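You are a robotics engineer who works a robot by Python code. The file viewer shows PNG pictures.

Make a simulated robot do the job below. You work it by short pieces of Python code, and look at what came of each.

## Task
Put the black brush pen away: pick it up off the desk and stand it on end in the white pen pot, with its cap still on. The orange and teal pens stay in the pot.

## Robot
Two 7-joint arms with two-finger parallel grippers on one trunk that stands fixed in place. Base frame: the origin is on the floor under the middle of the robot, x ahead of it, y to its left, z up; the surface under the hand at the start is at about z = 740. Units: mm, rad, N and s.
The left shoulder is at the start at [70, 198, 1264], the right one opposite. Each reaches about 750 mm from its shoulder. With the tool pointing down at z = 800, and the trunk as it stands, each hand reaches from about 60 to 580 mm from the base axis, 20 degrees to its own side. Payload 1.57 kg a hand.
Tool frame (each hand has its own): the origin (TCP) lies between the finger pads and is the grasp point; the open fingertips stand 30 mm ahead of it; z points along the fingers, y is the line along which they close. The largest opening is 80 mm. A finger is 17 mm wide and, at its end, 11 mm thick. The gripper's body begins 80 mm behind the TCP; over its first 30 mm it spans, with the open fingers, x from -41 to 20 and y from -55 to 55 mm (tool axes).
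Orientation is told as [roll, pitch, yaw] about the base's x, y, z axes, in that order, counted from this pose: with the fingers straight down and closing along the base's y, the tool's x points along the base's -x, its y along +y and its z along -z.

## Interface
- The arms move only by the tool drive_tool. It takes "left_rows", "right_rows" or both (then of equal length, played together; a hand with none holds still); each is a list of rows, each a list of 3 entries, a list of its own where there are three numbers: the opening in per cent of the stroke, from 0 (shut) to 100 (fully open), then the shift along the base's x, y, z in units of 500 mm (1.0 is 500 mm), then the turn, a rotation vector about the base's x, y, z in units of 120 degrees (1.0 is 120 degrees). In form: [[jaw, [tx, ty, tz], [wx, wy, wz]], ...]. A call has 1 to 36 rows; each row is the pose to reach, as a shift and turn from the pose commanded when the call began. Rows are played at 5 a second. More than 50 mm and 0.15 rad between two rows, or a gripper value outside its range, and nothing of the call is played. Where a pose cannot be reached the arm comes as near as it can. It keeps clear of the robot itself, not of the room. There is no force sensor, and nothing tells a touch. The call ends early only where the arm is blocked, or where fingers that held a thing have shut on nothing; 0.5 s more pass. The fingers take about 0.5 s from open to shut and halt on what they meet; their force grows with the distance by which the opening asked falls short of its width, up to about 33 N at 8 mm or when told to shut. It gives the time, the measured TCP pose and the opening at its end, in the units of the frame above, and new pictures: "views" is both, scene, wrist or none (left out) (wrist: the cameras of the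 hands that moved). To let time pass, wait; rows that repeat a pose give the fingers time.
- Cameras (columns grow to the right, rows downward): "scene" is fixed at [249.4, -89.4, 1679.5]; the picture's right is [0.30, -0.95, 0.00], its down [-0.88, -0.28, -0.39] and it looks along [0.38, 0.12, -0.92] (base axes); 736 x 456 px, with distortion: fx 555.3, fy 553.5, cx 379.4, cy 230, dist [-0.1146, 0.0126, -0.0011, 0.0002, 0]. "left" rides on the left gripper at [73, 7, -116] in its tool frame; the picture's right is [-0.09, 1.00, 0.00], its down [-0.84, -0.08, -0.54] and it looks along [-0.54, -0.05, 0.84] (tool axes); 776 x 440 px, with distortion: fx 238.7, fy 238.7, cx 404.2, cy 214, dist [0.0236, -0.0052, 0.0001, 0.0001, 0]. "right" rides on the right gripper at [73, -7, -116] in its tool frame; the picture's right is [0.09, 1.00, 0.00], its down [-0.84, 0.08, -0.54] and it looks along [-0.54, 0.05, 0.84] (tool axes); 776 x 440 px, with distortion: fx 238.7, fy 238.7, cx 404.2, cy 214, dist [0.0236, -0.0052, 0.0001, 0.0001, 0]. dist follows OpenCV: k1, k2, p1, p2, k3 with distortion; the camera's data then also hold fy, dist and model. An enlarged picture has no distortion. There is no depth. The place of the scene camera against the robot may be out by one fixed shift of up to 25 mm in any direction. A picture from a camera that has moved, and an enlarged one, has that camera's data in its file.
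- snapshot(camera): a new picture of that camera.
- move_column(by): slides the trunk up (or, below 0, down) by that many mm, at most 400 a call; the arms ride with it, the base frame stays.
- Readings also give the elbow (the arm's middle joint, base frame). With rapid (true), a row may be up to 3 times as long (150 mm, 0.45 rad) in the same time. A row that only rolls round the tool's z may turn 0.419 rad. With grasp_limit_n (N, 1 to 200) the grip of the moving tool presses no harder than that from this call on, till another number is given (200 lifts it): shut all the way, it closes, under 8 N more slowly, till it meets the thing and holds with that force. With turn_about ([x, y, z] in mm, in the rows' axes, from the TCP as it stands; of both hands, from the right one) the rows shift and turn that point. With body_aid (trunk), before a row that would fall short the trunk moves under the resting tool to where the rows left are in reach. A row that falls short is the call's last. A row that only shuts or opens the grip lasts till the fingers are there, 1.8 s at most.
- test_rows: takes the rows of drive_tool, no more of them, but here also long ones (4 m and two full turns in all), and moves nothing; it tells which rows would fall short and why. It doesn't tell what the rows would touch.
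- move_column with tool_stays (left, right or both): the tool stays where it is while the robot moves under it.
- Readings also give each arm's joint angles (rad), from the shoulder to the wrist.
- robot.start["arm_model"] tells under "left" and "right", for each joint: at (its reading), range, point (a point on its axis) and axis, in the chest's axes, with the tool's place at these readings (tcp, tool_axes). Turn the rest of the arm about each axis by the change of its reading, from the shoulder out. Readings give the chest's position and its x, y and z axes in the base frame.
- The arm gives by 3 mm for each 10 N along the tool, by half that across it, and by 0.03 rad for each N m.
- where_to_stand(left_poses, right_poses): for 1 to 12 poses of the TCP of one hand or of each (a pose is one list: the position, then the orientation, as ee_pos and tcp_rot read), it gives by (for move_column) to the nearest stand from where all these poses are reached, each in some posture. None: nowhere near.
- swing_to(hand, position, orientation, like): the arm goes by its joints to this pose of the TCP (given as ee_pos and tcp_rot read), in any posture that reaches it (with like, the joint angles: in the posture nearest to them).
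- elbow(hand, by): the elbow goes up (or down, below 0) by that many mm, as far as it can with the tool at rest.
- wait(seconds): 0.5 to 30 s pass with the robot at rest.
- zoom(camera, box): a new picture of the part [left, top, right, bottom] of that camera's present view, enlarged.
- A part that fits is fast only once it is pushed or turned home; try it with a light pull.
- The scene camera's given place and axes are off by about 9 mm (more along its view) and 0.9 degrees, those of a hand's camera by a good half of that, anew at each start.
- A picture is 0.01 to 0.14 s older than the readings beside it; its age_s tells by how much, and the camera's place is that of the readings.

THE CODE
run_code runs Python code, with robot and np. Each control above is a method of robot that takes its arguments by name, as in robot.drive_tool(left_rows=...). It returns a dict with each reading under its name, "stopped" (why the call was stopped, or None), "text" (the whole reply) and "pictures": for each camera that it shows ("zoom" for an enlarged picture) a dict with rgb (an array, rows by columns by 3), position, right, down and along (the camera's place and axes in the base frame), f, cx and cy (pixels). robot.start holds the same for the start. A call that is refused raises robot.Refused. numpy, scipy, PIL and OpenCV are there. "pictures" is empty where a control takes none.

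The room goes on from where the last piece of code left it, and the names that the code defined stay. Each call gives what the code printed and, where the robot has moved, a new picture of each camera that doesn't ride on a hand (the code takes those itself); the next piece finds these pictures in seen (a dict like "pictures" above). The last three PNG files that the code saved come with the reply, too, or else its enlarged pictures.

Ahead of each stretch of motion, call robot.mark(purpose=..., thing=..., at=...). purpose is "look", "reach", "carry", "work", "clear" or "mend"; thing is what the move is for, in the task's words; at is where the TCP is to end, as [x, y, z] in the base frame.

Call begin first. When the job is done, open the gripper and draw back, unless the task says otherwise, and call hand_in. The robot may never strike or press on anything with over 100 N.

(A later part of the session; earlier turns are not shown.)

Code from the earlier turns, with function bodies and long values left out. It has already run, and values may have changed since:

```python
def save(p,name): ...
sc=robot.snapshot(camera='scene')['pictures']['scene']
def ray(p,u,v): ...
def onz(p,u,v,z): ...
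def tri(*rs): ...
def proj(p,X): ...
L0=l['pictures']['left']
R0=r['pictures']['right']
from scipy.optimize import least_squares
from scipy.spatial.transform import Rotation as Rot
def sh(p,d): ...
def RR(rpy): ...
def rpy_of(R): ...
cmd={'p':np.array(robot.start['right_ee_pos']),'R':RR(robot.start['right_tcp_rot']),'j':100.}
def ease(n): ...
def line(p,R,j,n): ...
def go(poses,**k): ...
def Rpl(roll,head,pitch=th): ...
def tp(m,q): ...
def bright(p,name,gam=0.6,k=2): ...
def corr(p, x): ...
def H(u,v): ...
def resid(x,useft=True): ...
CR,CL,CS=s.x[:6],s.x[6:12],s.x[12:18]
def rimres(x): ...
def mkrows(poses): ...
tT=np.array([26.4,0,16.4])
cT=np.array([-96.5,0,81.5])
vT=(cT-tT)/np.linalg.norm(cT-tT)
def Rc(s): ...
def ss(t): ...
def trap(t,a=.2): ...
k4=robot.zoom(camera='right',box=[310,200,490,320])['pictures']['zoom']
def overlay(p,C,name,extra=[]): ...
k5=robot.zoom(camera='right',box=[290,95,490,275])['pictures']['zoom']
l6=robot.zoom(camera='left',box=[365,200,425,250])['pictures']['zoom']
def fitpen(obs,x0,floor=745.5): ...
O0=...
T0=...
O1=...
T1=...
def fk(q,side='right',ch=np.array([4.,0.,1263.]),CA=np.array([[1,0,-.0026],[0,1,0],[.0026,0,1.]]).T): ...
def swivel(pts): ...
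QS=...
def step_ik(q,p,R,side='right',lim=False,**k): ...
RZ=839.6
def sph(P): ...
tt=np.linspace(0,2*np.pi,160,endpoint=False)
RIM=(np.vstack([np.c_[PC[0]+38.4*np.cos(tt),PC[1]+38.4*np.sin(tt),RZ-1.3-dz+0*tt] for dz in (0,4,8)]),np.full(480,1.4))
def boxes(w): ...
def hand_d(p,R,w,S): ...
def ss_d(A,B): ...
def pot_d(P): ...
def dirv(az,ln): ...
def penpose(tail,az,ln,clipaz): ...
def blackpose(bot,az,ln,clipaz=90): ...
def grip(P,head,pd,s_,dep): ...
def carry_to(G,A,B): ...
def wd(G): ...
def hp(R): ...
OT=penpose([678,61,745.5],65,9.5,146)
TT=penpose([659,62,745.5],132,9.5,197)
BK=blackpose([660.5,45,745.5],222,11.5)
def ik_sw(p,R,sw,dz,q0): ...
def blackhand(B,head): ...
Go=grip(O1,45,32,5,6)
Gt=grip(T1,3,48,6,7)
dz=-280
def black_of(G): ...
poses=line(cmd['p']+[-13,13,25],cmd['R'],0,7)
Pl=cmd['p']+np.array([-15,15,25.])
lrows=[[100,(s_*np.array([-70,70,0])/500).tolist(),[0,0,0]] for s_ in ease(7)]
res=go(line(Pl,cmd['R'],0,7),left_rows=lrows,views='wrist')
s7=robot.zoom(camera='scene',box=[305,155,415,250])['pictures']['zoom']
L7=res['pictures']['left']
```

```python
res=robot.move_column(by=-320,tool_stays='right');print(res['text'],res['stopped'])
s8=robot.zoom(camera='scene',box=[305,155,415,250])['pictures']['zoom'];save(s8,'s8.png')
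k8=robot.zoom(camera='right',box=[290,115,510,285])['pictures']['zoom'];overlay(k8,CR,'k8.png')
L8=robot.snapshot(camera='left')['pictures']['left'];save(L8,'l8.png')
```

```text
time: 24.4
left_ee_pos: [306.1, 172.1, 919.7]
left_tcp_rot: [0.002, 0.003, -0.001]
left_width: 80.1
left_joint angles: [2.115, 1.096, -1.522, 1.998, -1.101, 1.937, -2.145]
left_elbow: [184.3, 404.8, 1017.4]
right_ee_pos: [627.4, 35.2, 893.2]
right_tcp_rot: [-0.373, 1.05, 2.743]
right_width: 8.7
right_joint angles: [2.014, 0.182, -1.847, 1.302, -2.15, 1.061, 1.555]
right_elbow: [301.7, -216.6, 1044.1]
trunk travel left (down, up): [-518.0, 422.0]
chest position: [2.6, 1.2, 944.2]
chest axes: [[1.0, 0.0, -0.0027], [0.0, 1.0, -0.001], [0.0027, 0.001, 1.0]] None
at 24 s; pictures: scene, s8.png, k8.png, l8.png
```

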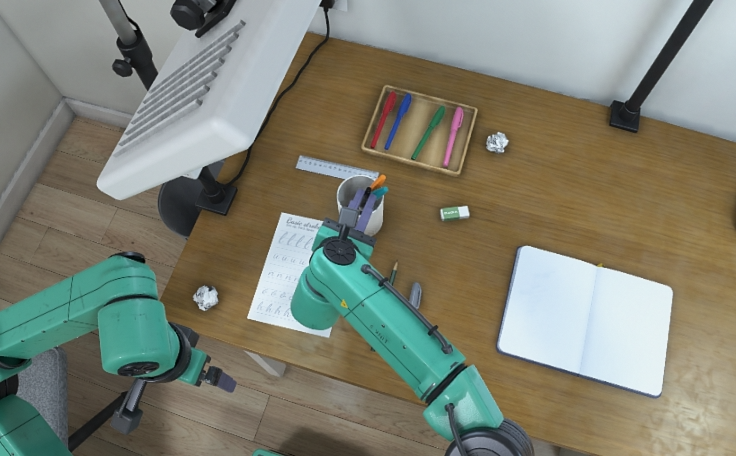

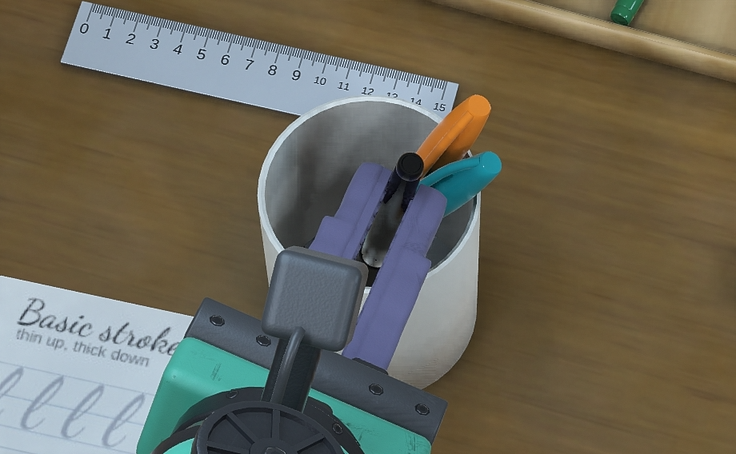

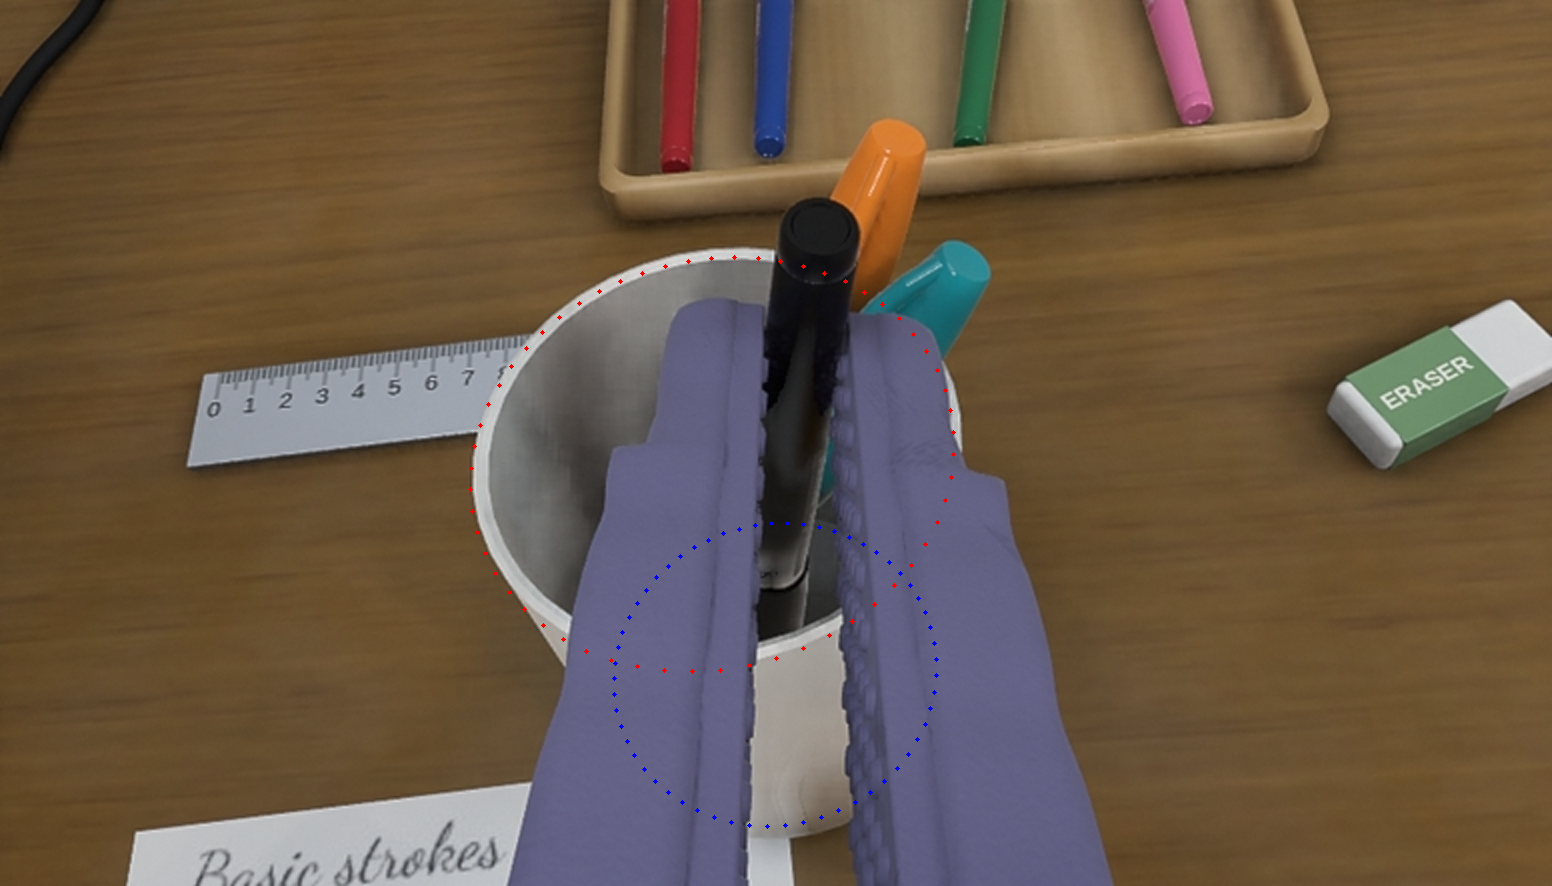

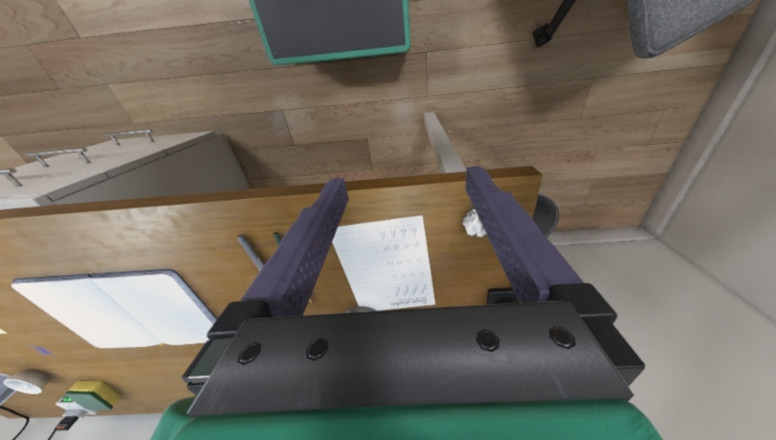

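```python
def fitrim(p,C,pts,r=39.7):
    t=np.linspace(0,2*np.pi,4000)
    def rs(x):
        uv=proj(corr(p,C),np.stack([x[0]+r*np.cos(t),x[1]+r*np.sin(t),x[2]+0*t],1))
        return [np.linalg.norm(uv-q,axis=1).min() for q in pts]
    s_=least_squares(rs,[668,52,840],diff_step=1e-4)
    P=np.array([onz(corr(p,C),*q,RZ)[:2] for q in pts])
    s2=least_squares(lambda c:np.linalg.norm(P-c[:2],axis=1)-c[2],[668,52,40])
    return s_.x.round(1),s2.x.round(1),np.abs(s2.fun).max().round(2)
print(fitrim(k8,CR,[H(*q) for q in [(473,475),(500,368),(600,281),(740,248),(520,596),(790,650),(962,430)]]))
print(fitrim(k5,CR,[H(*q) for q in [(378,560),(450,400),(690,305),(470,723),(600,762),(840,650)]]))
print('inner',fitrim(k5,CR,[H(*q) for q in [(396,560),(465,408),(690,317),(480,708),(600,742),(830,645)]],37.2))
print('scene',fitrim(s8,CS,[(372,96),(258,190),(293,122),(280,247),(480,200)]))
print('orange',tri(ray(corr(k8,CR),*H(895,142)),ray(corr(s8,CS),480,105)),'teal',tri(ray(corr(k8,CR),*H(961,263)),ray(corr(s8,CS),490,162)))
print('floor',[(z,np.linalg.norm(onz(corr(k4,CR),*H(800,363),z)[:2]-[669,51.3]).round(1)) for z in (742,745,748,751)],fitrim(k4,CR,[H(*q) for q in [(426,385),(830,178),(862,203),(740,619),(815,584),(882,520)]]))
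```

```text
(array([667.4,  51.8, 842.7]), array([669.4,  52.4,  40.4]), np.float64(0.64))
(array([669.6,  51.8, 840. ]), array([669.9,  51.9,  39.9]), np.float64(0.55))
inner (array([669.3,  51.1, 840.3]), array([669.7,  51.3,  37.4]), np.float64(0.12))
scene (array([670.4,  54.6, 834.9]), array([668.1,  53.7,  39.4]), np.float64(0.69))
orange (array([693. ,  20.2, 877.3]), [0.2, 0.2]) teal (array([677.4,  11.8, 867.9]), [0.1, 0.1])
floor [(742, np.float64(38.7)), (745, np.float64(37.7)), (748, np.float64(36.7)), (751, np.float64(35.7))] (array([667.8,  50.4, 842. ]), array([668.7,  50.8,  40.1]), np.float64(0.12))
at 24 s; pictures: none, as the robot has not moved
```

```python
PC=np.array([669.3,52.3]);SH=np.array([69.5,-197,944.5])
BK=blackpose([*(PC+10*dirv(222,90)[:2]),746.3],222,12.2)
Gb=blackhand(BK,8)
poses=line(*Gb,0,8)
for p,R,_ in poses:
    B_=black_of((p,R));print(B_[0].round(1),round(pot_d(B_),1),round(ss_d(sph(B_),sph(T1)),1),round(hand_d(p,R,24,RIM),1))
print(robot.test_rows(right_rows=mkrows(poses))['text'])
robot.mark(purpose='carry',thing='black brush pen',at=Gb[0].round(0).tolist())
res=go(poses,views='wrist')
m9=(np.array(res['right_ee_pos']),RR(res['right_tcp_rot']));print(tp(m9,[cT,tT]))
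s9=robot.zoom(camera='scene',box=[305,155,415,250])['pictures']['zoom'];save(s9,'s9.png')
k9=robot.zoom(camera='right',box=[270,90,510,270])['pictures']['zoom'];pot=np.array([*PC,RZ,39.7]);overlay(k9,CR,'k9.png')
```

```text
[655.7  54.9 769.8] 13.7 6.6 26.5
[656.4  53.7 766.8] 12.6 6.6 23.9
[657.5  52.  762.8] 10.8 7.0 20.2
[658.7  50.2 758.2] 8.6 7.9 16.0
[659.9  48.4 753.8] 6.2 9.2 11.8
[660.9  47.  749.9] 4.4 10.6 8.2
[661.6  46.  747.3] 2.4 11.6 5.9
[661.9  45.6 746.3] 2.0 12.1 5.2
every row is in reach
time: 26.1
left_ee_pos: [306.1, 171.8, 919.7]
left_tcp_rot: [0.002, 0.003, -0.001]
left_width: 80.1
left_joint angles: [2.114, 1.096, -1.522, 1.998, -1.101, 1.936, -2.145]
left_elbow: [184.3, 404.8, 1017.4]
right_ee_pos: [614.9, 26.8, 864.0]
right_tcp_rot: [-0.383, 1.226, 2.873]
right_width: 8.6
right_joint angles: [2.002, 0.278, -1.944, 1.571, -2.482, 0.99, 1.773]
right_elbow: [301.0, -242.6, 1037.6]
right joints allow a turn about the tool's z of: [1.745, -5.236]
trunk travel left (down, up): [-518.0, 422.0]
chest position: [2.6, 1.0, 944.5]
chest axes: [[1.0, 0.0, -0.0026], [0.0, 1.0, -0.0008], [0.0026, 0.0008, 1.0]]
stopped None cmd [616.097  26.145 862.406] [-0.391  1.231  2.869]
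[[660.13   45.94  747.628]
 [638.933  26.542 883.705]]
at 26 s; pictures: scene, s9.png, k9.png
```

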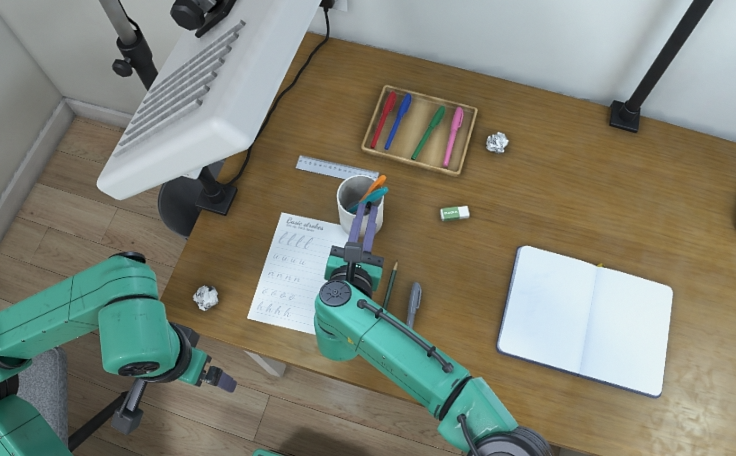

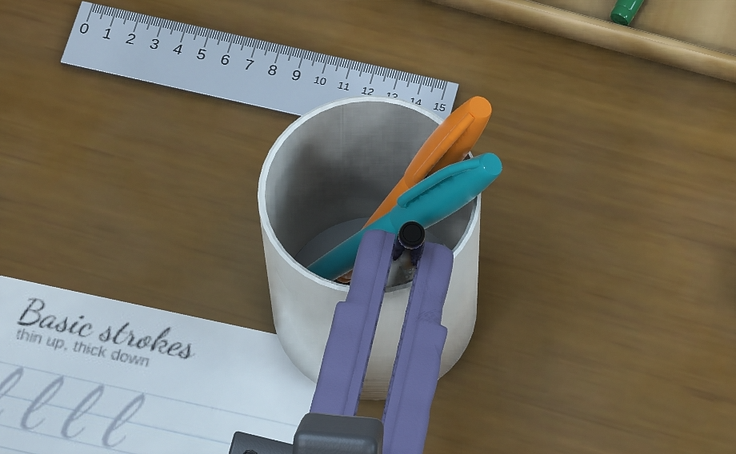

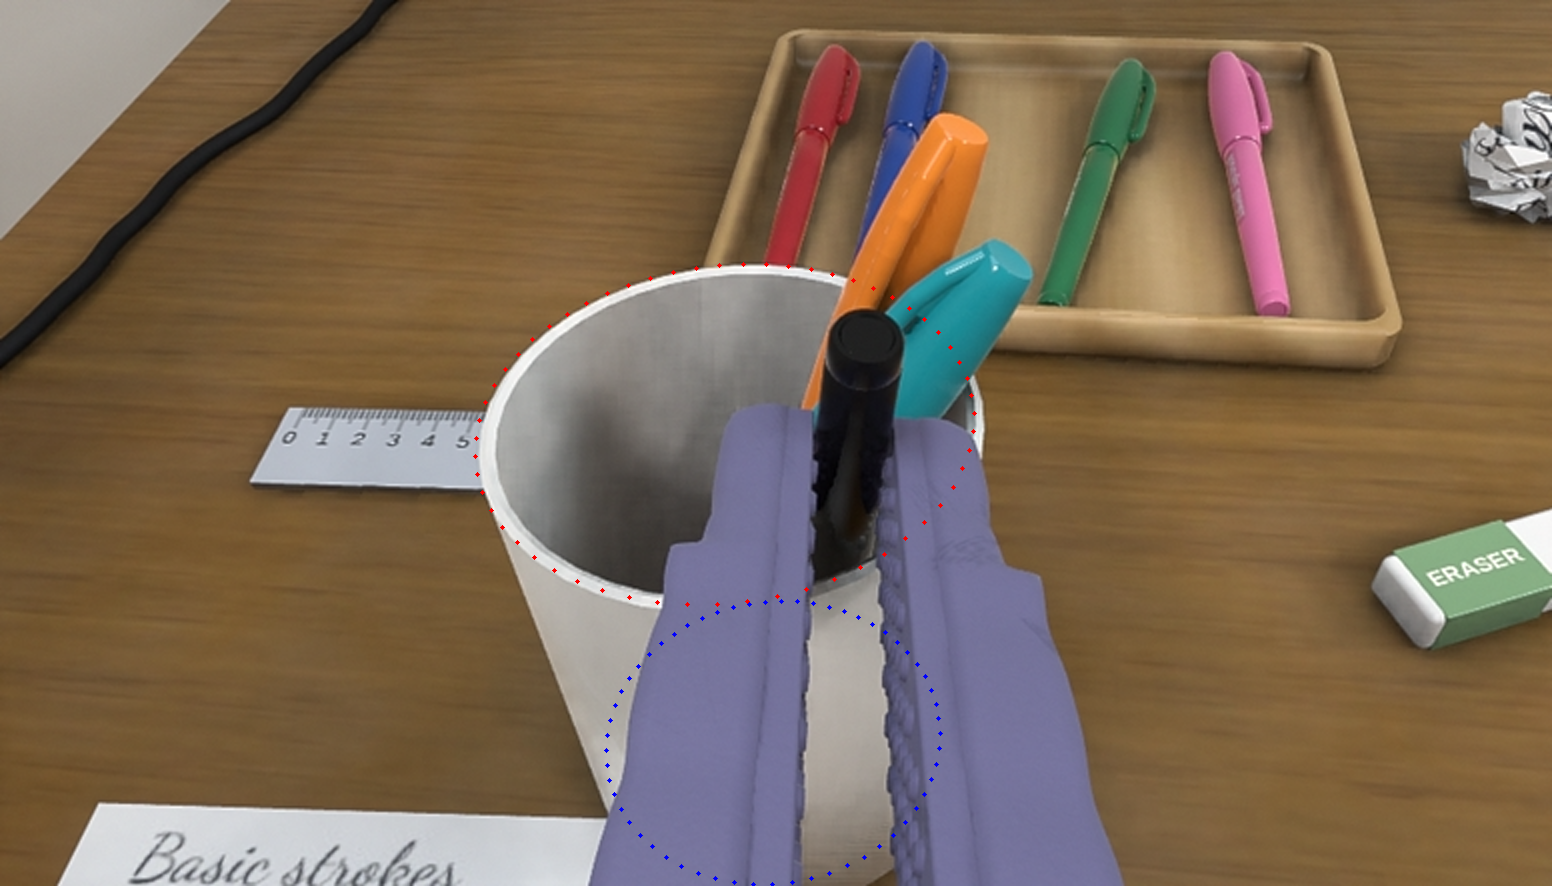

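```python
robot.mark(purpose='clear',thing='black brush pen',at=Gb[0].round(0).tolist())
res=go([(*Gb,30)],views='wrist')
s10=robot.zoom(camera='scene',box=[315,160,415,235])['pictures']['zoom'];bright(s10,'s10.png',.8)
k10=robot.zoom(camera='right',box=[310,100,490,240])['pictures']['zoom'];bright(k10,'k10.png',.8)
```

```text
time: 26.8
left_ee_pos: [306.1, 171.9, 919.6]
left_tcp_rot: [0.002, 0.003, -0.001]
left_width: 80.1
left_joint angles: [2.114, 1.096, -1.522, 1.998, -1.103, 1.936, -2.145]
left_elbow: [184.3, 404.8, 1017.4]
right_ee_pos: [614.9, 26.3, 862.9]
right_tcp_rot: [-0.388, 1.228, 2.878]
right_width: 23.6
right_joint angles: [2.004, 0.284, -1.946, 1.58, -2.492, 0.988, 1.778]
right_elbow: [298.7, -241.2, 1038.0]
right joints allow a turn about the tool's z of: [1.745, -5.236]
trunk travel left (down, up): [-518.0, 422.0]
chest position: [2.6, 1.1, 944.5]
chest axes: [[1.0, 0.0, -0.0026], [0.0, 1.0, -0.0009], [0.0026, 0.0009, 1.0]]
stopped None cmd [616.097  26.145 862.406] [-0.391  1.231  2.869]
at 27 s; pictures: scene, s10.png, k10.png
```

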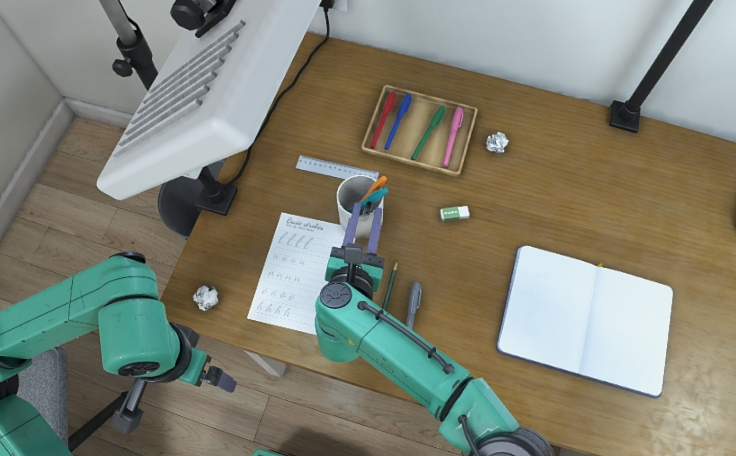

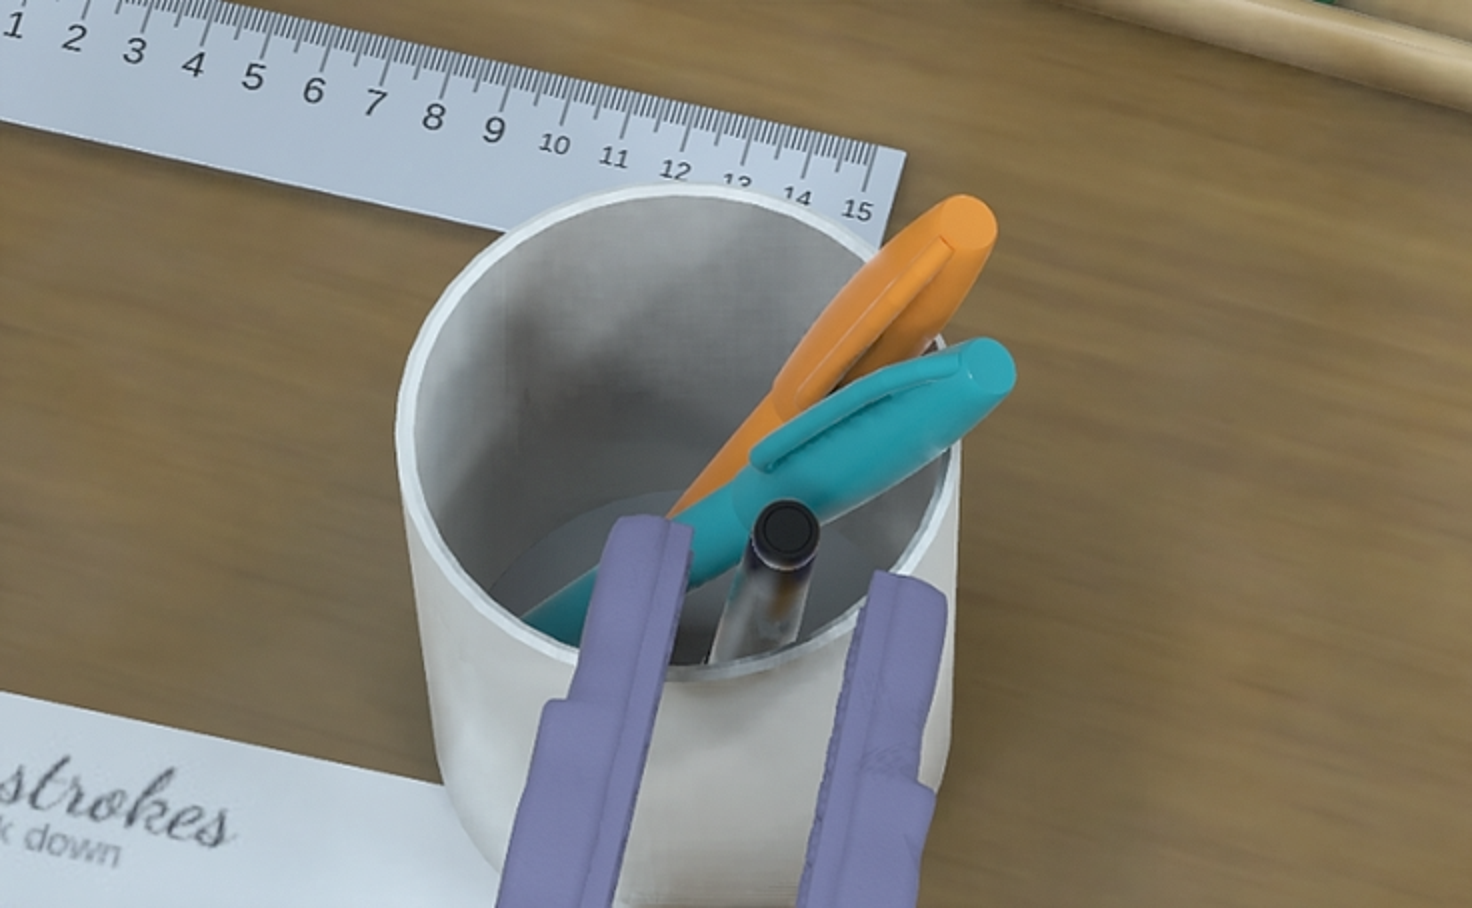

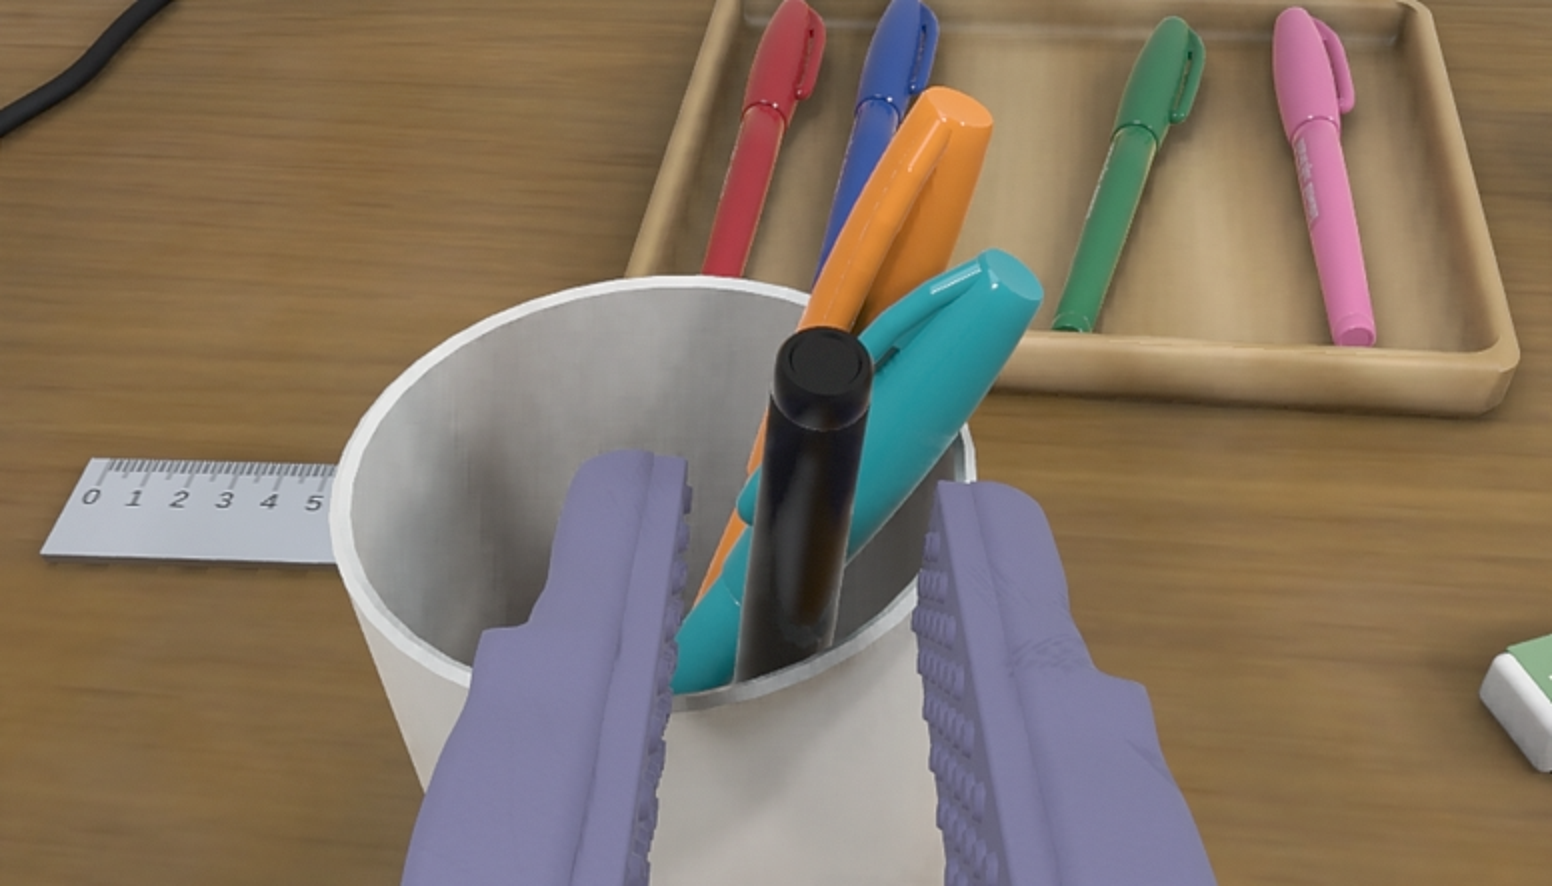

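```python
O2=fitpen([('top',s10,CS,H(968,223),1),('top',k10,CR,H(958,107),.7),('top',k8,CR,H(895,142),1),('junc',s10,CS,H(800,405),1.5),('axis',s9,CS,(385,224),1.5),('axis',l6,CL,H(735,474),2),('top',l6,CL,H(585,742),2.5),('clipline',s10,CS,H(868,335),1),('clipline',k10,CR,H(850,265),1)],[697,22,874])
T2=fitpen([('top',s10,CS,H(992,366),1),('top',k10,CR,H(1016,276),.7),('top',k8,CR,H(961,263),1),('junc',s10,CS,H(766,505),1),('junc',k10,CR,H(762,600),1.5),('axis',s9,CS,(322,272),1),('clip',s10,CS,H(768,455),1),('clip',k10,CR,H(754,505),1),('top',l6,CL,H(520,622),3)],[684,12,862])
for n,A_,B_ in (('orange',O0,O2),('teal',T0,T2)):
    print(n,'axis change',np.degrees(np.arccos(A_[1][:,2]@B_[1][:,2])).round(1),np.degrees(Rot.from_matrix(A_[1]@B_[1].T).magnitude()).round(1),'pot gap',pot_d(B_))
RIM=(np.vstack([np.c_[PC[0]+38.4*np.cos(tt),PC[1]+38.4*np.sin(tt),RZ-1.3-dz+0*tt] for dz in (0,4,8)]),np.full(480,1.4))
BK=blackpose([661,45.6,745.5],222,13.2)
OT=penpose([*(PC+11*dirv(62,90)[:2]),745.8],62,10.3,146);TT=penpose([*(PC+12*dirv(135,90)[:2]),745.8],135,9.7,197)
print(pot_d(OT),pot_d(TT),ss_d(sph(OT),sph(TT)),ss_d(sph(OT),sph(T2)),ss_d(sph(BK),sph(TT)))
for head in (30,38,45,52):
    for pd in (30,40,48):
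      row=[]
      for s_,dep in ((4,6),(7,6)):
        G=grip(O2,head,pd,s_,dep);G2=carry_to(G,O2,OT);Gs=(G[0]-G[1][:,1]*2,G[1])
        row.append([round(hand_d(*Gs,22,S)) for S in (RIM,sph(T2),sph(BK),sph(O2))])
      print(head,pd,'wr',round(wd(G)),round(wd(G2)),hp(G2[1]),'clip',round((G[1][:,1]@O2[1][:,0]),2),row,ik_sw(*G,110,-319,[1.9,.3,-1.9,1,-.5,.7,0])[0].round(2))
```

```text
cost 12.2 top [694.1  18.8 874.7] tail [676.   70.1 747.7] axis [ 0.131 -0.371  0.919] clip [-0.925  0.287  0.247] lean 23.2
 cost 10.7 top [679.1  10.4 863.2] tail [662.6  84.4 747.7] axis [ 0.12  -0.536  0.836] clip [-0.238  0.802  0.548] lean 33.3
orange axis change 32.5 36.2 pot gap 1.3750403426958369
teal axis change 41.2 108.7 pot gap 0.5380879462625447
2.0068077406996516 1.1444604912578709 4.805779611728527 0.39788301735550835 3.144253353934886
30 30 wr 465 524 [-5. 36.] clip -0.58 [[19, 2, 16, 3], [16, -1, 13, 3]] [ 1.89  0.39 -1.96  1.08 -1.37  0.45  0.68]
30 40 wr 491 560 [-13.  44.] clip -0.49 [[19, 3, 23, 3], [16, 0, 21, 3]] [ 1.91  0.27 -2.    0.88 -1.12  0.67  0.54]
30 48 wr 517 590 [-21.  49.] clip -0.4 [[19, 3, 29, 3], [16, 0, 27, 3]] [ 1.91  0.12 -2.08  0.63 -0.91  0.86  0.47]
38 30 wr 475 522 [ 2. 40.] clip -0.68 [[19, 3, 16, 3], [16, 1, 14, 3]] [ 1.89  0.4  -2.1   1.06 -0.79  0.36  0.1 ]
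38 40 wr 500 558 [-7. 48.] clip -0.6 [[19, 4, 24, 3], [16, 2, 21, 3]] [ 1.91  0.28 -2.1   0.84 -0.77  0.64  0.19]
38 48 wr 524 589 [-16.  53.] clip -0.5 [[19, 4, 29, 3], [16, 2, 27, 3]] [ 1.91  0.11 -2.21  0.58 -0.62  0.87  0.2 ]
45 30 wr 488 525 [ 9. 44.] clip -0.76 [[19, 5, 16, 3], [16, 3, 14, 3]] [ 1.89  0.4  -2.18  1.04 -0.34  0.39 -0.38]
45 40 wr 511 560 [-1. 52.] clip -0.68 [[19, 5, 23, 3], [16, 3, 21, 3]] [ 1.9   0.26 -2.19  0.78 -0.48  0.68 -0.12]
45 48 wr 533 591 [-11.  57.] clip -0.59 [[19, 5, 29, 3], [16, 3, 27, 3]] [ 1.9   0.07 -2.41  0.49 -0.27  0.92 -0.05]
52 30 wr 504 531 [16. 48.] clip -0.83 [[19, 7, 17, 3], [16, 5, 15, 3]] [ 1.86  0.37 -2.23  0.95 -0.06  0.52 -0.69]
52 40 wr 524 566 [ 6. 55.] clip -0.77 [[19, 7, 22, 3], [16, 5, 20, 3]] [ 1.88  0.21 -2.3   0.67 -0.2   0.78 -0.4 ]
52 48 wr 545 596 [-5. 61.] clip -0.68 [[19, 6, 28, 3], [16, 4, 27, 3]] [ 1.9  -0.06 -3.    0.38  0.48  1.04 -0.35]
at 27 s; pictures: none, as the robot has not moved
```

```python
OT=penpose([*(PC+12*dirv(55,90)[:2]),747.2],55,9.8,146);TT=penpose([*(PC+13*dirv(133,90)[:2]),747.2],133,8.9,197)
Go=grip(O2,48,30,6,6);Gos=(Go[0]-Go[1][:,1]*1.5,Go[1])
tipT=np.array([0,0,25.])
def bez(P,t):
    P=[np.array(p,float) for p in P]
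    while len(P)>1:P=[(1-t)*a_+t*b_ for a_,b_ in zip(P,P[1:])]
    return P[0]
def slerp(A,B,s_): return Rot.from_rotvec(s_*Rot.from_matrix(B@A.T).as_rotvec()).as_matrix()@A
def curve(ctrl,R1,j,n,t0=0.,t1=1.):
    out=[];c0=cmd['p']+cmd['R']@tipT
    for k in range(1,n+1):
        t=k/n;R=slerp(cmd['R'],R1,float(trap((t-t0)/(t1-t0),.3)))
        out.append((bez([c0]+ctrl,float(trap(t,.25)))-R@tipT,R,j))
    return out
def check(poses,w,obs):
    prev=(cmd['p'],cmd['R']);mn=1e9
    for p,R,_ in poses:
        dd=[min(hand_d(p,R,w,S),hand_d((p+prev[0])/2,slerp(prev[1],R,.5),w,S)) for S in obs];mn=min(mn,*dd)
        print((p+R@tipT).round(0),np.round(dd,1),round(np.linalg.norm(p-prev[0])),round(Rot.from_matrix(R@prev[1].T).magnitude(),3));prev=(p,R)
    tx=robot.test_rows(right_rows=mkrows(poses))['text'];print(tx)
    return mn if 'every row' in tx else -1
c0=cmd['p']+cmd['R']@tipT;pre=tp(Gos,tipT)-22*Gos[1][:,2]+[0,0,5]
poses=curve([c0+dirv(222,13)*45-cmd['R'][:,2]*14,pre+[-25,0,28]],Gos[1],30,15,t0=.2)
if check(poses,23.6,(RIM,sph(BK),sph(T2),sph(O2)))>3:
    robot.mark(purpose='mend',thing='orange pen',at=Gos[0].round(0).tolist())
    res=go(poses,views='wrist')
    m11=(np.array(res['right_ee_pos']),RR(res['right_tcp_rot']))
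    s11=robot.zoom(camera='scene',box=[315,160,415,235])['pictures']['zoom'];overlay(s11,CS,'s11.png',[O2[0],T2[0],*tp(m11,[[8.5,13,30],[8.5,-13,30]])])
    k11=robot.zoom(camera='right',box=[270,120,490,260])['pictures']['zoom'];overlay(k11,CR,'k11.png',[O2[0],T2[0]])
```

```text
[639.  29. 856.] [ 5.9  5.6 24.5 33.9] 1 0.0
[638.  29. 859.] [ 8.3  5.7 25.9 35. ] 4 0.0
[636.  28. 865.] [12.8  5.8 28.6 37.4] 6 0.0
[634.  26. 872.] [19.3  6.1 32.1 40.8] 8 0.011
[633.  24. 879.] [26.5  6.6 35.6 44.1] 8 0.033
[632.  23. 885.] [33.1  7.1 38.1 46.7] 8 0.055
[633.  21. 891.] [38.9  7.7 39.4 48.5] 7 0.076
[634.  19. 896.] [44.   8.8 40.  49.4] 7 0.08
[636.  17. 901.] [48.2 11.2 39.9 49.2] 7 0.08
[640.  15. 905.] [51.6 14.2 39.3 47.8] 7 0.08
[644.  13. 908.] [54.3 17.5 38.4 45.9] 7 0.08
[648.  11. 911.] [56.4 20.8 37.3 43.7] 7 0.076
[652.  10. 912.] [57.8 23.7 36.6 41.9] 6 0.055
[654.   9. 913.] [58.7 25.8 36.2 40.7] 4 0.033
[655.   9. 913.] [59.  27.  36.  40.3] 1 0.011
every row is in reach
time: 30.1
left_ee_pos: [305.6, 171.1, 919.9]
left_tcp_rot: [0.002, 0.003, -0.001]
left_width: 80.1
left_joint angles: [2.114, 1.098, -1.522, 2.0, -1.103, 1.936, -2.145]
left_elbow: [184.3, 404.8, 1017.4]
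right_ee_pos: [640.1, -7.7, 926.6]
right_tcp_rot: [-0.656, 0.885, -3.082]
right_width: 23.6
right_joint angles: [1.744, 0.583, -1.63, 1.136, -1.052, 0.675, -0.007]
right_elbow: [290.5, -315.2, 978.3]
right joints allow a turn about the tool's z of: [3.84, -2.967]
trunk travel left (down, up): [-518.0, 422.0]
chest position: [2.3, 0.7, 943.9]
chest axes: [[1.0, 0.0, -0.0028], [0.0, 1.0, -0.0003], [0.0028, 0.0003, 1.0]]
stopped None cmd [640.84   -7.448 925.769] [-0.653  0.89  -3.082]
at 30 s; pictures: scene, s11.png, k11.png
```

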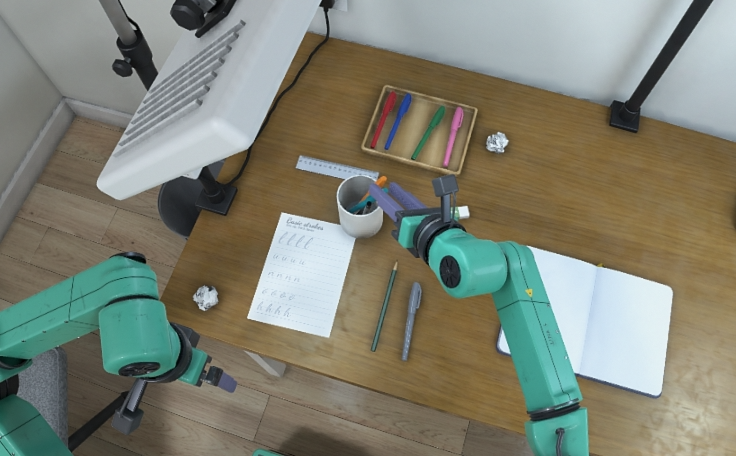

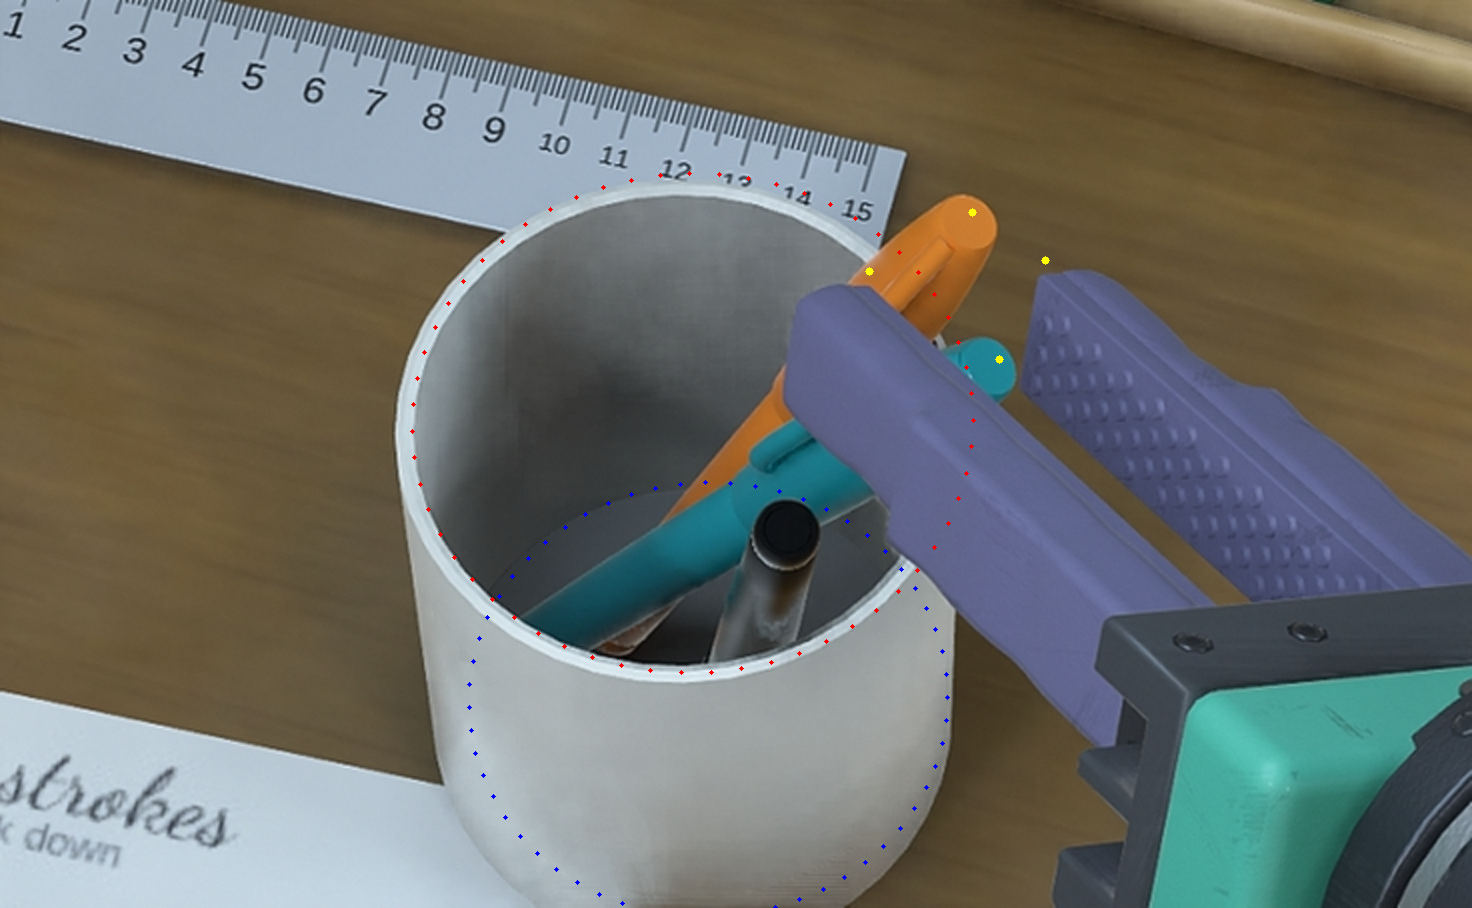

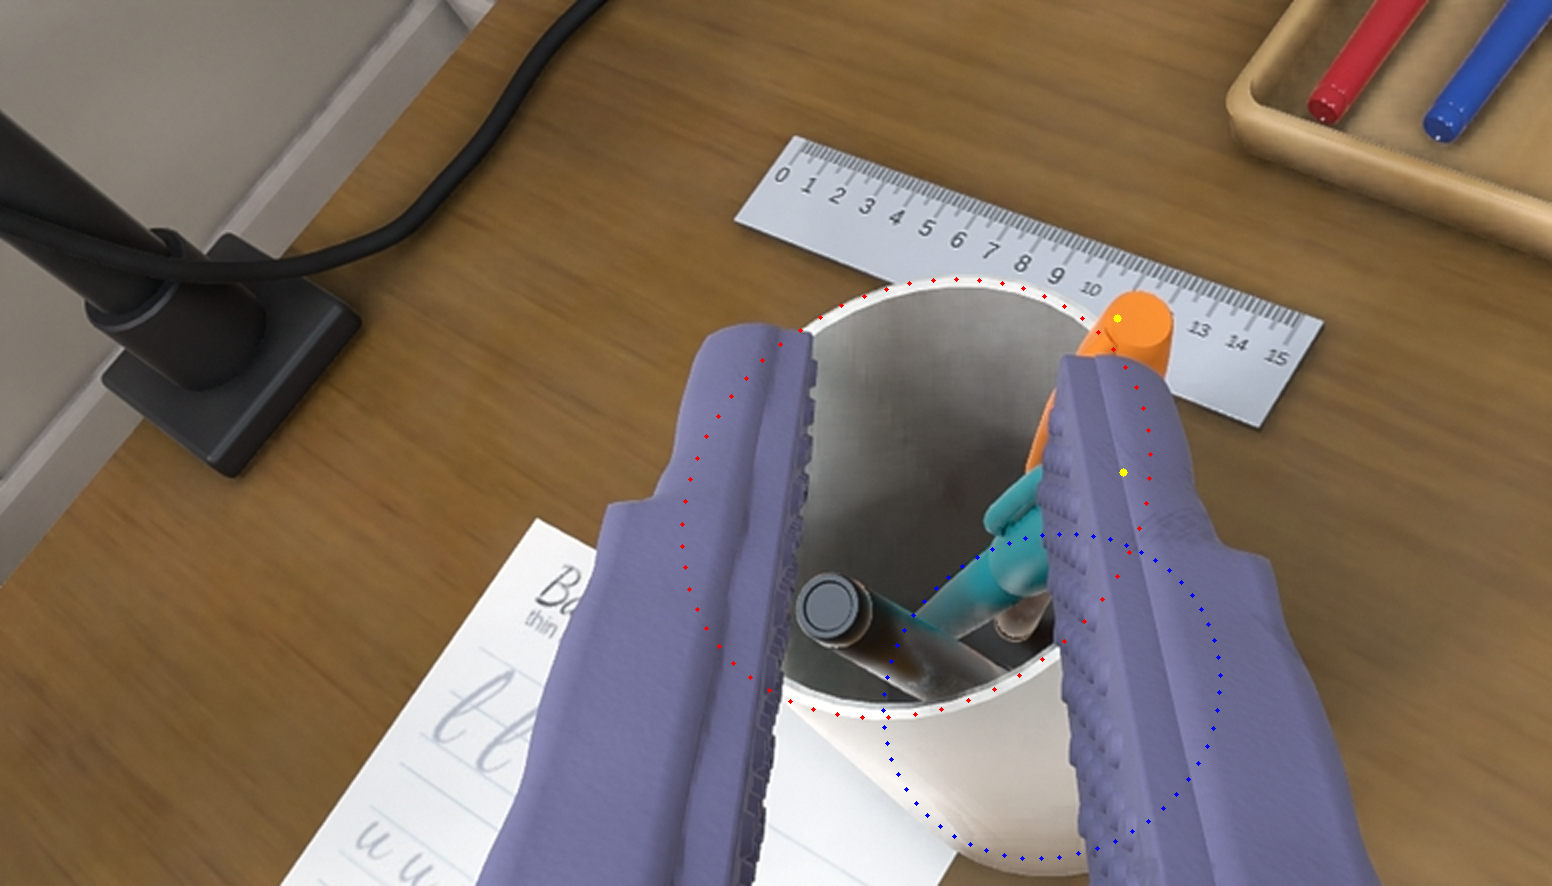

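```python
CS2=CS+np.array([.4,-2.3,0,0,0,0])
print(2*proj(corr(s11,CS2),tp(m11,[[8.5,13,30],[8.5,-13,30]])))
print('orange',tri(ray(corr(s10,CS2),*H(968,223)),ray(corr(k10,CR),*H(958,107)),ray(corr(k11,CR),*H(1141,319)),ray(corr(k8,CR),*H(895,142))))
print('black',tri(ray(corr(s11,CS2),*H(786,527)),ray(corr(k10,CR),*H(824,361)),ray(corr(k11,CR),*H(829,607))))
O2=fitpen([('top',s10,CS2,H(968,223),1),('top',k10,CR,H(958,107),.7),('top',k11,CR,H(1141,319),.5),('top',k8,CR,H(895,142),1),('junc',s10,CS2,H(800,405),1.5),('tail',k11,CR,H(1014,624),1),('axis',s9,CS2,(385,224),1.5),('clipline',s10,CS2,H(868,335),1),('clipline',k10,CR,H(850,265),1)],[697,22,874])
T2=fitpen([('top',s10,CS2,H(992,366),1),('top',k10,CR,H(1016,276),.7),('top',k8,CR,H(961,263),1),('junc',s10,CS2,H(766,505),1),('junc',k10,CR,H(762,600),1.5),('axis',s9,CS2,(322,272),1),('clip',s10,CS2,H(768,455),1),('clip',k10,CR,H(754,505),1),('clip',k11,CR,H(999,519),1),('axis',k11,CR,H(945,618),1),('junc',k11,CR,H(1018,565),1)],[684,12,862])
Go=grip(O2,48,30,6,6);Gos=(Go[0]-Go[1][:,1]*1.5,Go[1])
end=tp(Gos,tipT)
poses=curve([end-22*Gos[1][:,2]+[0,0,12],end],Gos[1],30,7)
if check(poses,23.6,(RIM,sph(BK),sph(T2),sph(O2)))>2.5:
    robot.mark(purpose='mend',thing='orange pen',at=Gos[0].round(0).tolist())
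    res=go(poses,views='wrist')
    m12=(np.array(res['right_ee_pos']),RR(res['right_tcp_rot']))
    s12=robot.zoom(camera='scene',box=[315,160,415,235])['pictures']['zoom'];overlay(s12,CS2,'s12.png',[O2[0],T2[0],*tp(m12,[[8.5,13,30],[8.5,-13,30]])])
    k12=robot.zoom(camera='right',box=[270,120,490,260])['pictures']['zoom'];overlay(k12,CR,'k12.png',[O2[0],T2[0]])
```

```text
[[1041.139  277.152]
 [ 865.781  288.374]]
orange (array([696.6,  18.5, 872.9]), [1.3, 1.4, 1.6, 1.5])
black (array([640.4,  26.8, 879.5]), [1.7, 0.9, 1.3])
 cost 10.1 top [696.8  18.  872.5] tail [678.3  68.8 745.4] axis [ 0.134 -0.368  0.92 ] clip [-0.855  0.427  0.295] lean 23.0
 cost 8.9 top [681.9  10.2 861. ] tail [664.3  85.3 746.4] axis [ 0.127 -0.543  0.83 ] clip [-0.19   0.808  0.558] lean 33.9
[658.   9. 911.] [56.7 25.9 35.6 39.5] 4 0.0
[667.   9. 903.] [49.8 23.7 27.  30.5] 11 0.0
[675.  10. 895.] [41.8 22.4 17.8 20.1] 13 0.0
[683.  13. 886.] [33.7 21.4  9.8 10. ] 12 0.0
[690.  17. 877.] [25.5 18.2  7.1  4. ] 12 0.0
[694.  20. 870.] [18.5 16.5  6.4  3.8] 10 0.0
[696.  22. 867.] [16.2 15.8  6.1  3.2] 3 0.0
every row is in reach
time: 31.8
left_ee_pos: [305.5, 171.2, 920.0]
left_tcp_rot: [0.002, 0.003, -0.001]
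left_width: 80.1
left_joint angles: [2.114, 1.098, -1.522, 2.002, -1.103, 1.936, -2.145]
left_elbow: [184.3, 404.8, 1017.4]
right_ee_pos: [680.3, 6.1, 879.4]
right_tcp_rot: [-0.656, 0.887, -3.082]
right_width: 23.6
right_joint angles: [1.6, 0.412, -1.587, 0.867, -0.981, 0.651, -0.209]
right_elbow: [309.3, -272.8, 950.1]
right joints allow a turn about the tool's z of: [4.014, -2.793]
trunk travel left (down, up): [-518.0, 422.0]
chest position: [2.3, 0.9, 943.9]
chest axes: [[1.0, 0.0, -0.0028], [0.0, 1.0, -0.0005], [0.0028, 0.0005, 1.0]]
stopped None cmd [681.301   5.888 879.563] [-0.651  0.891 -3.079]
at 32 s; pictures: scene, s12.png, k12.png
```

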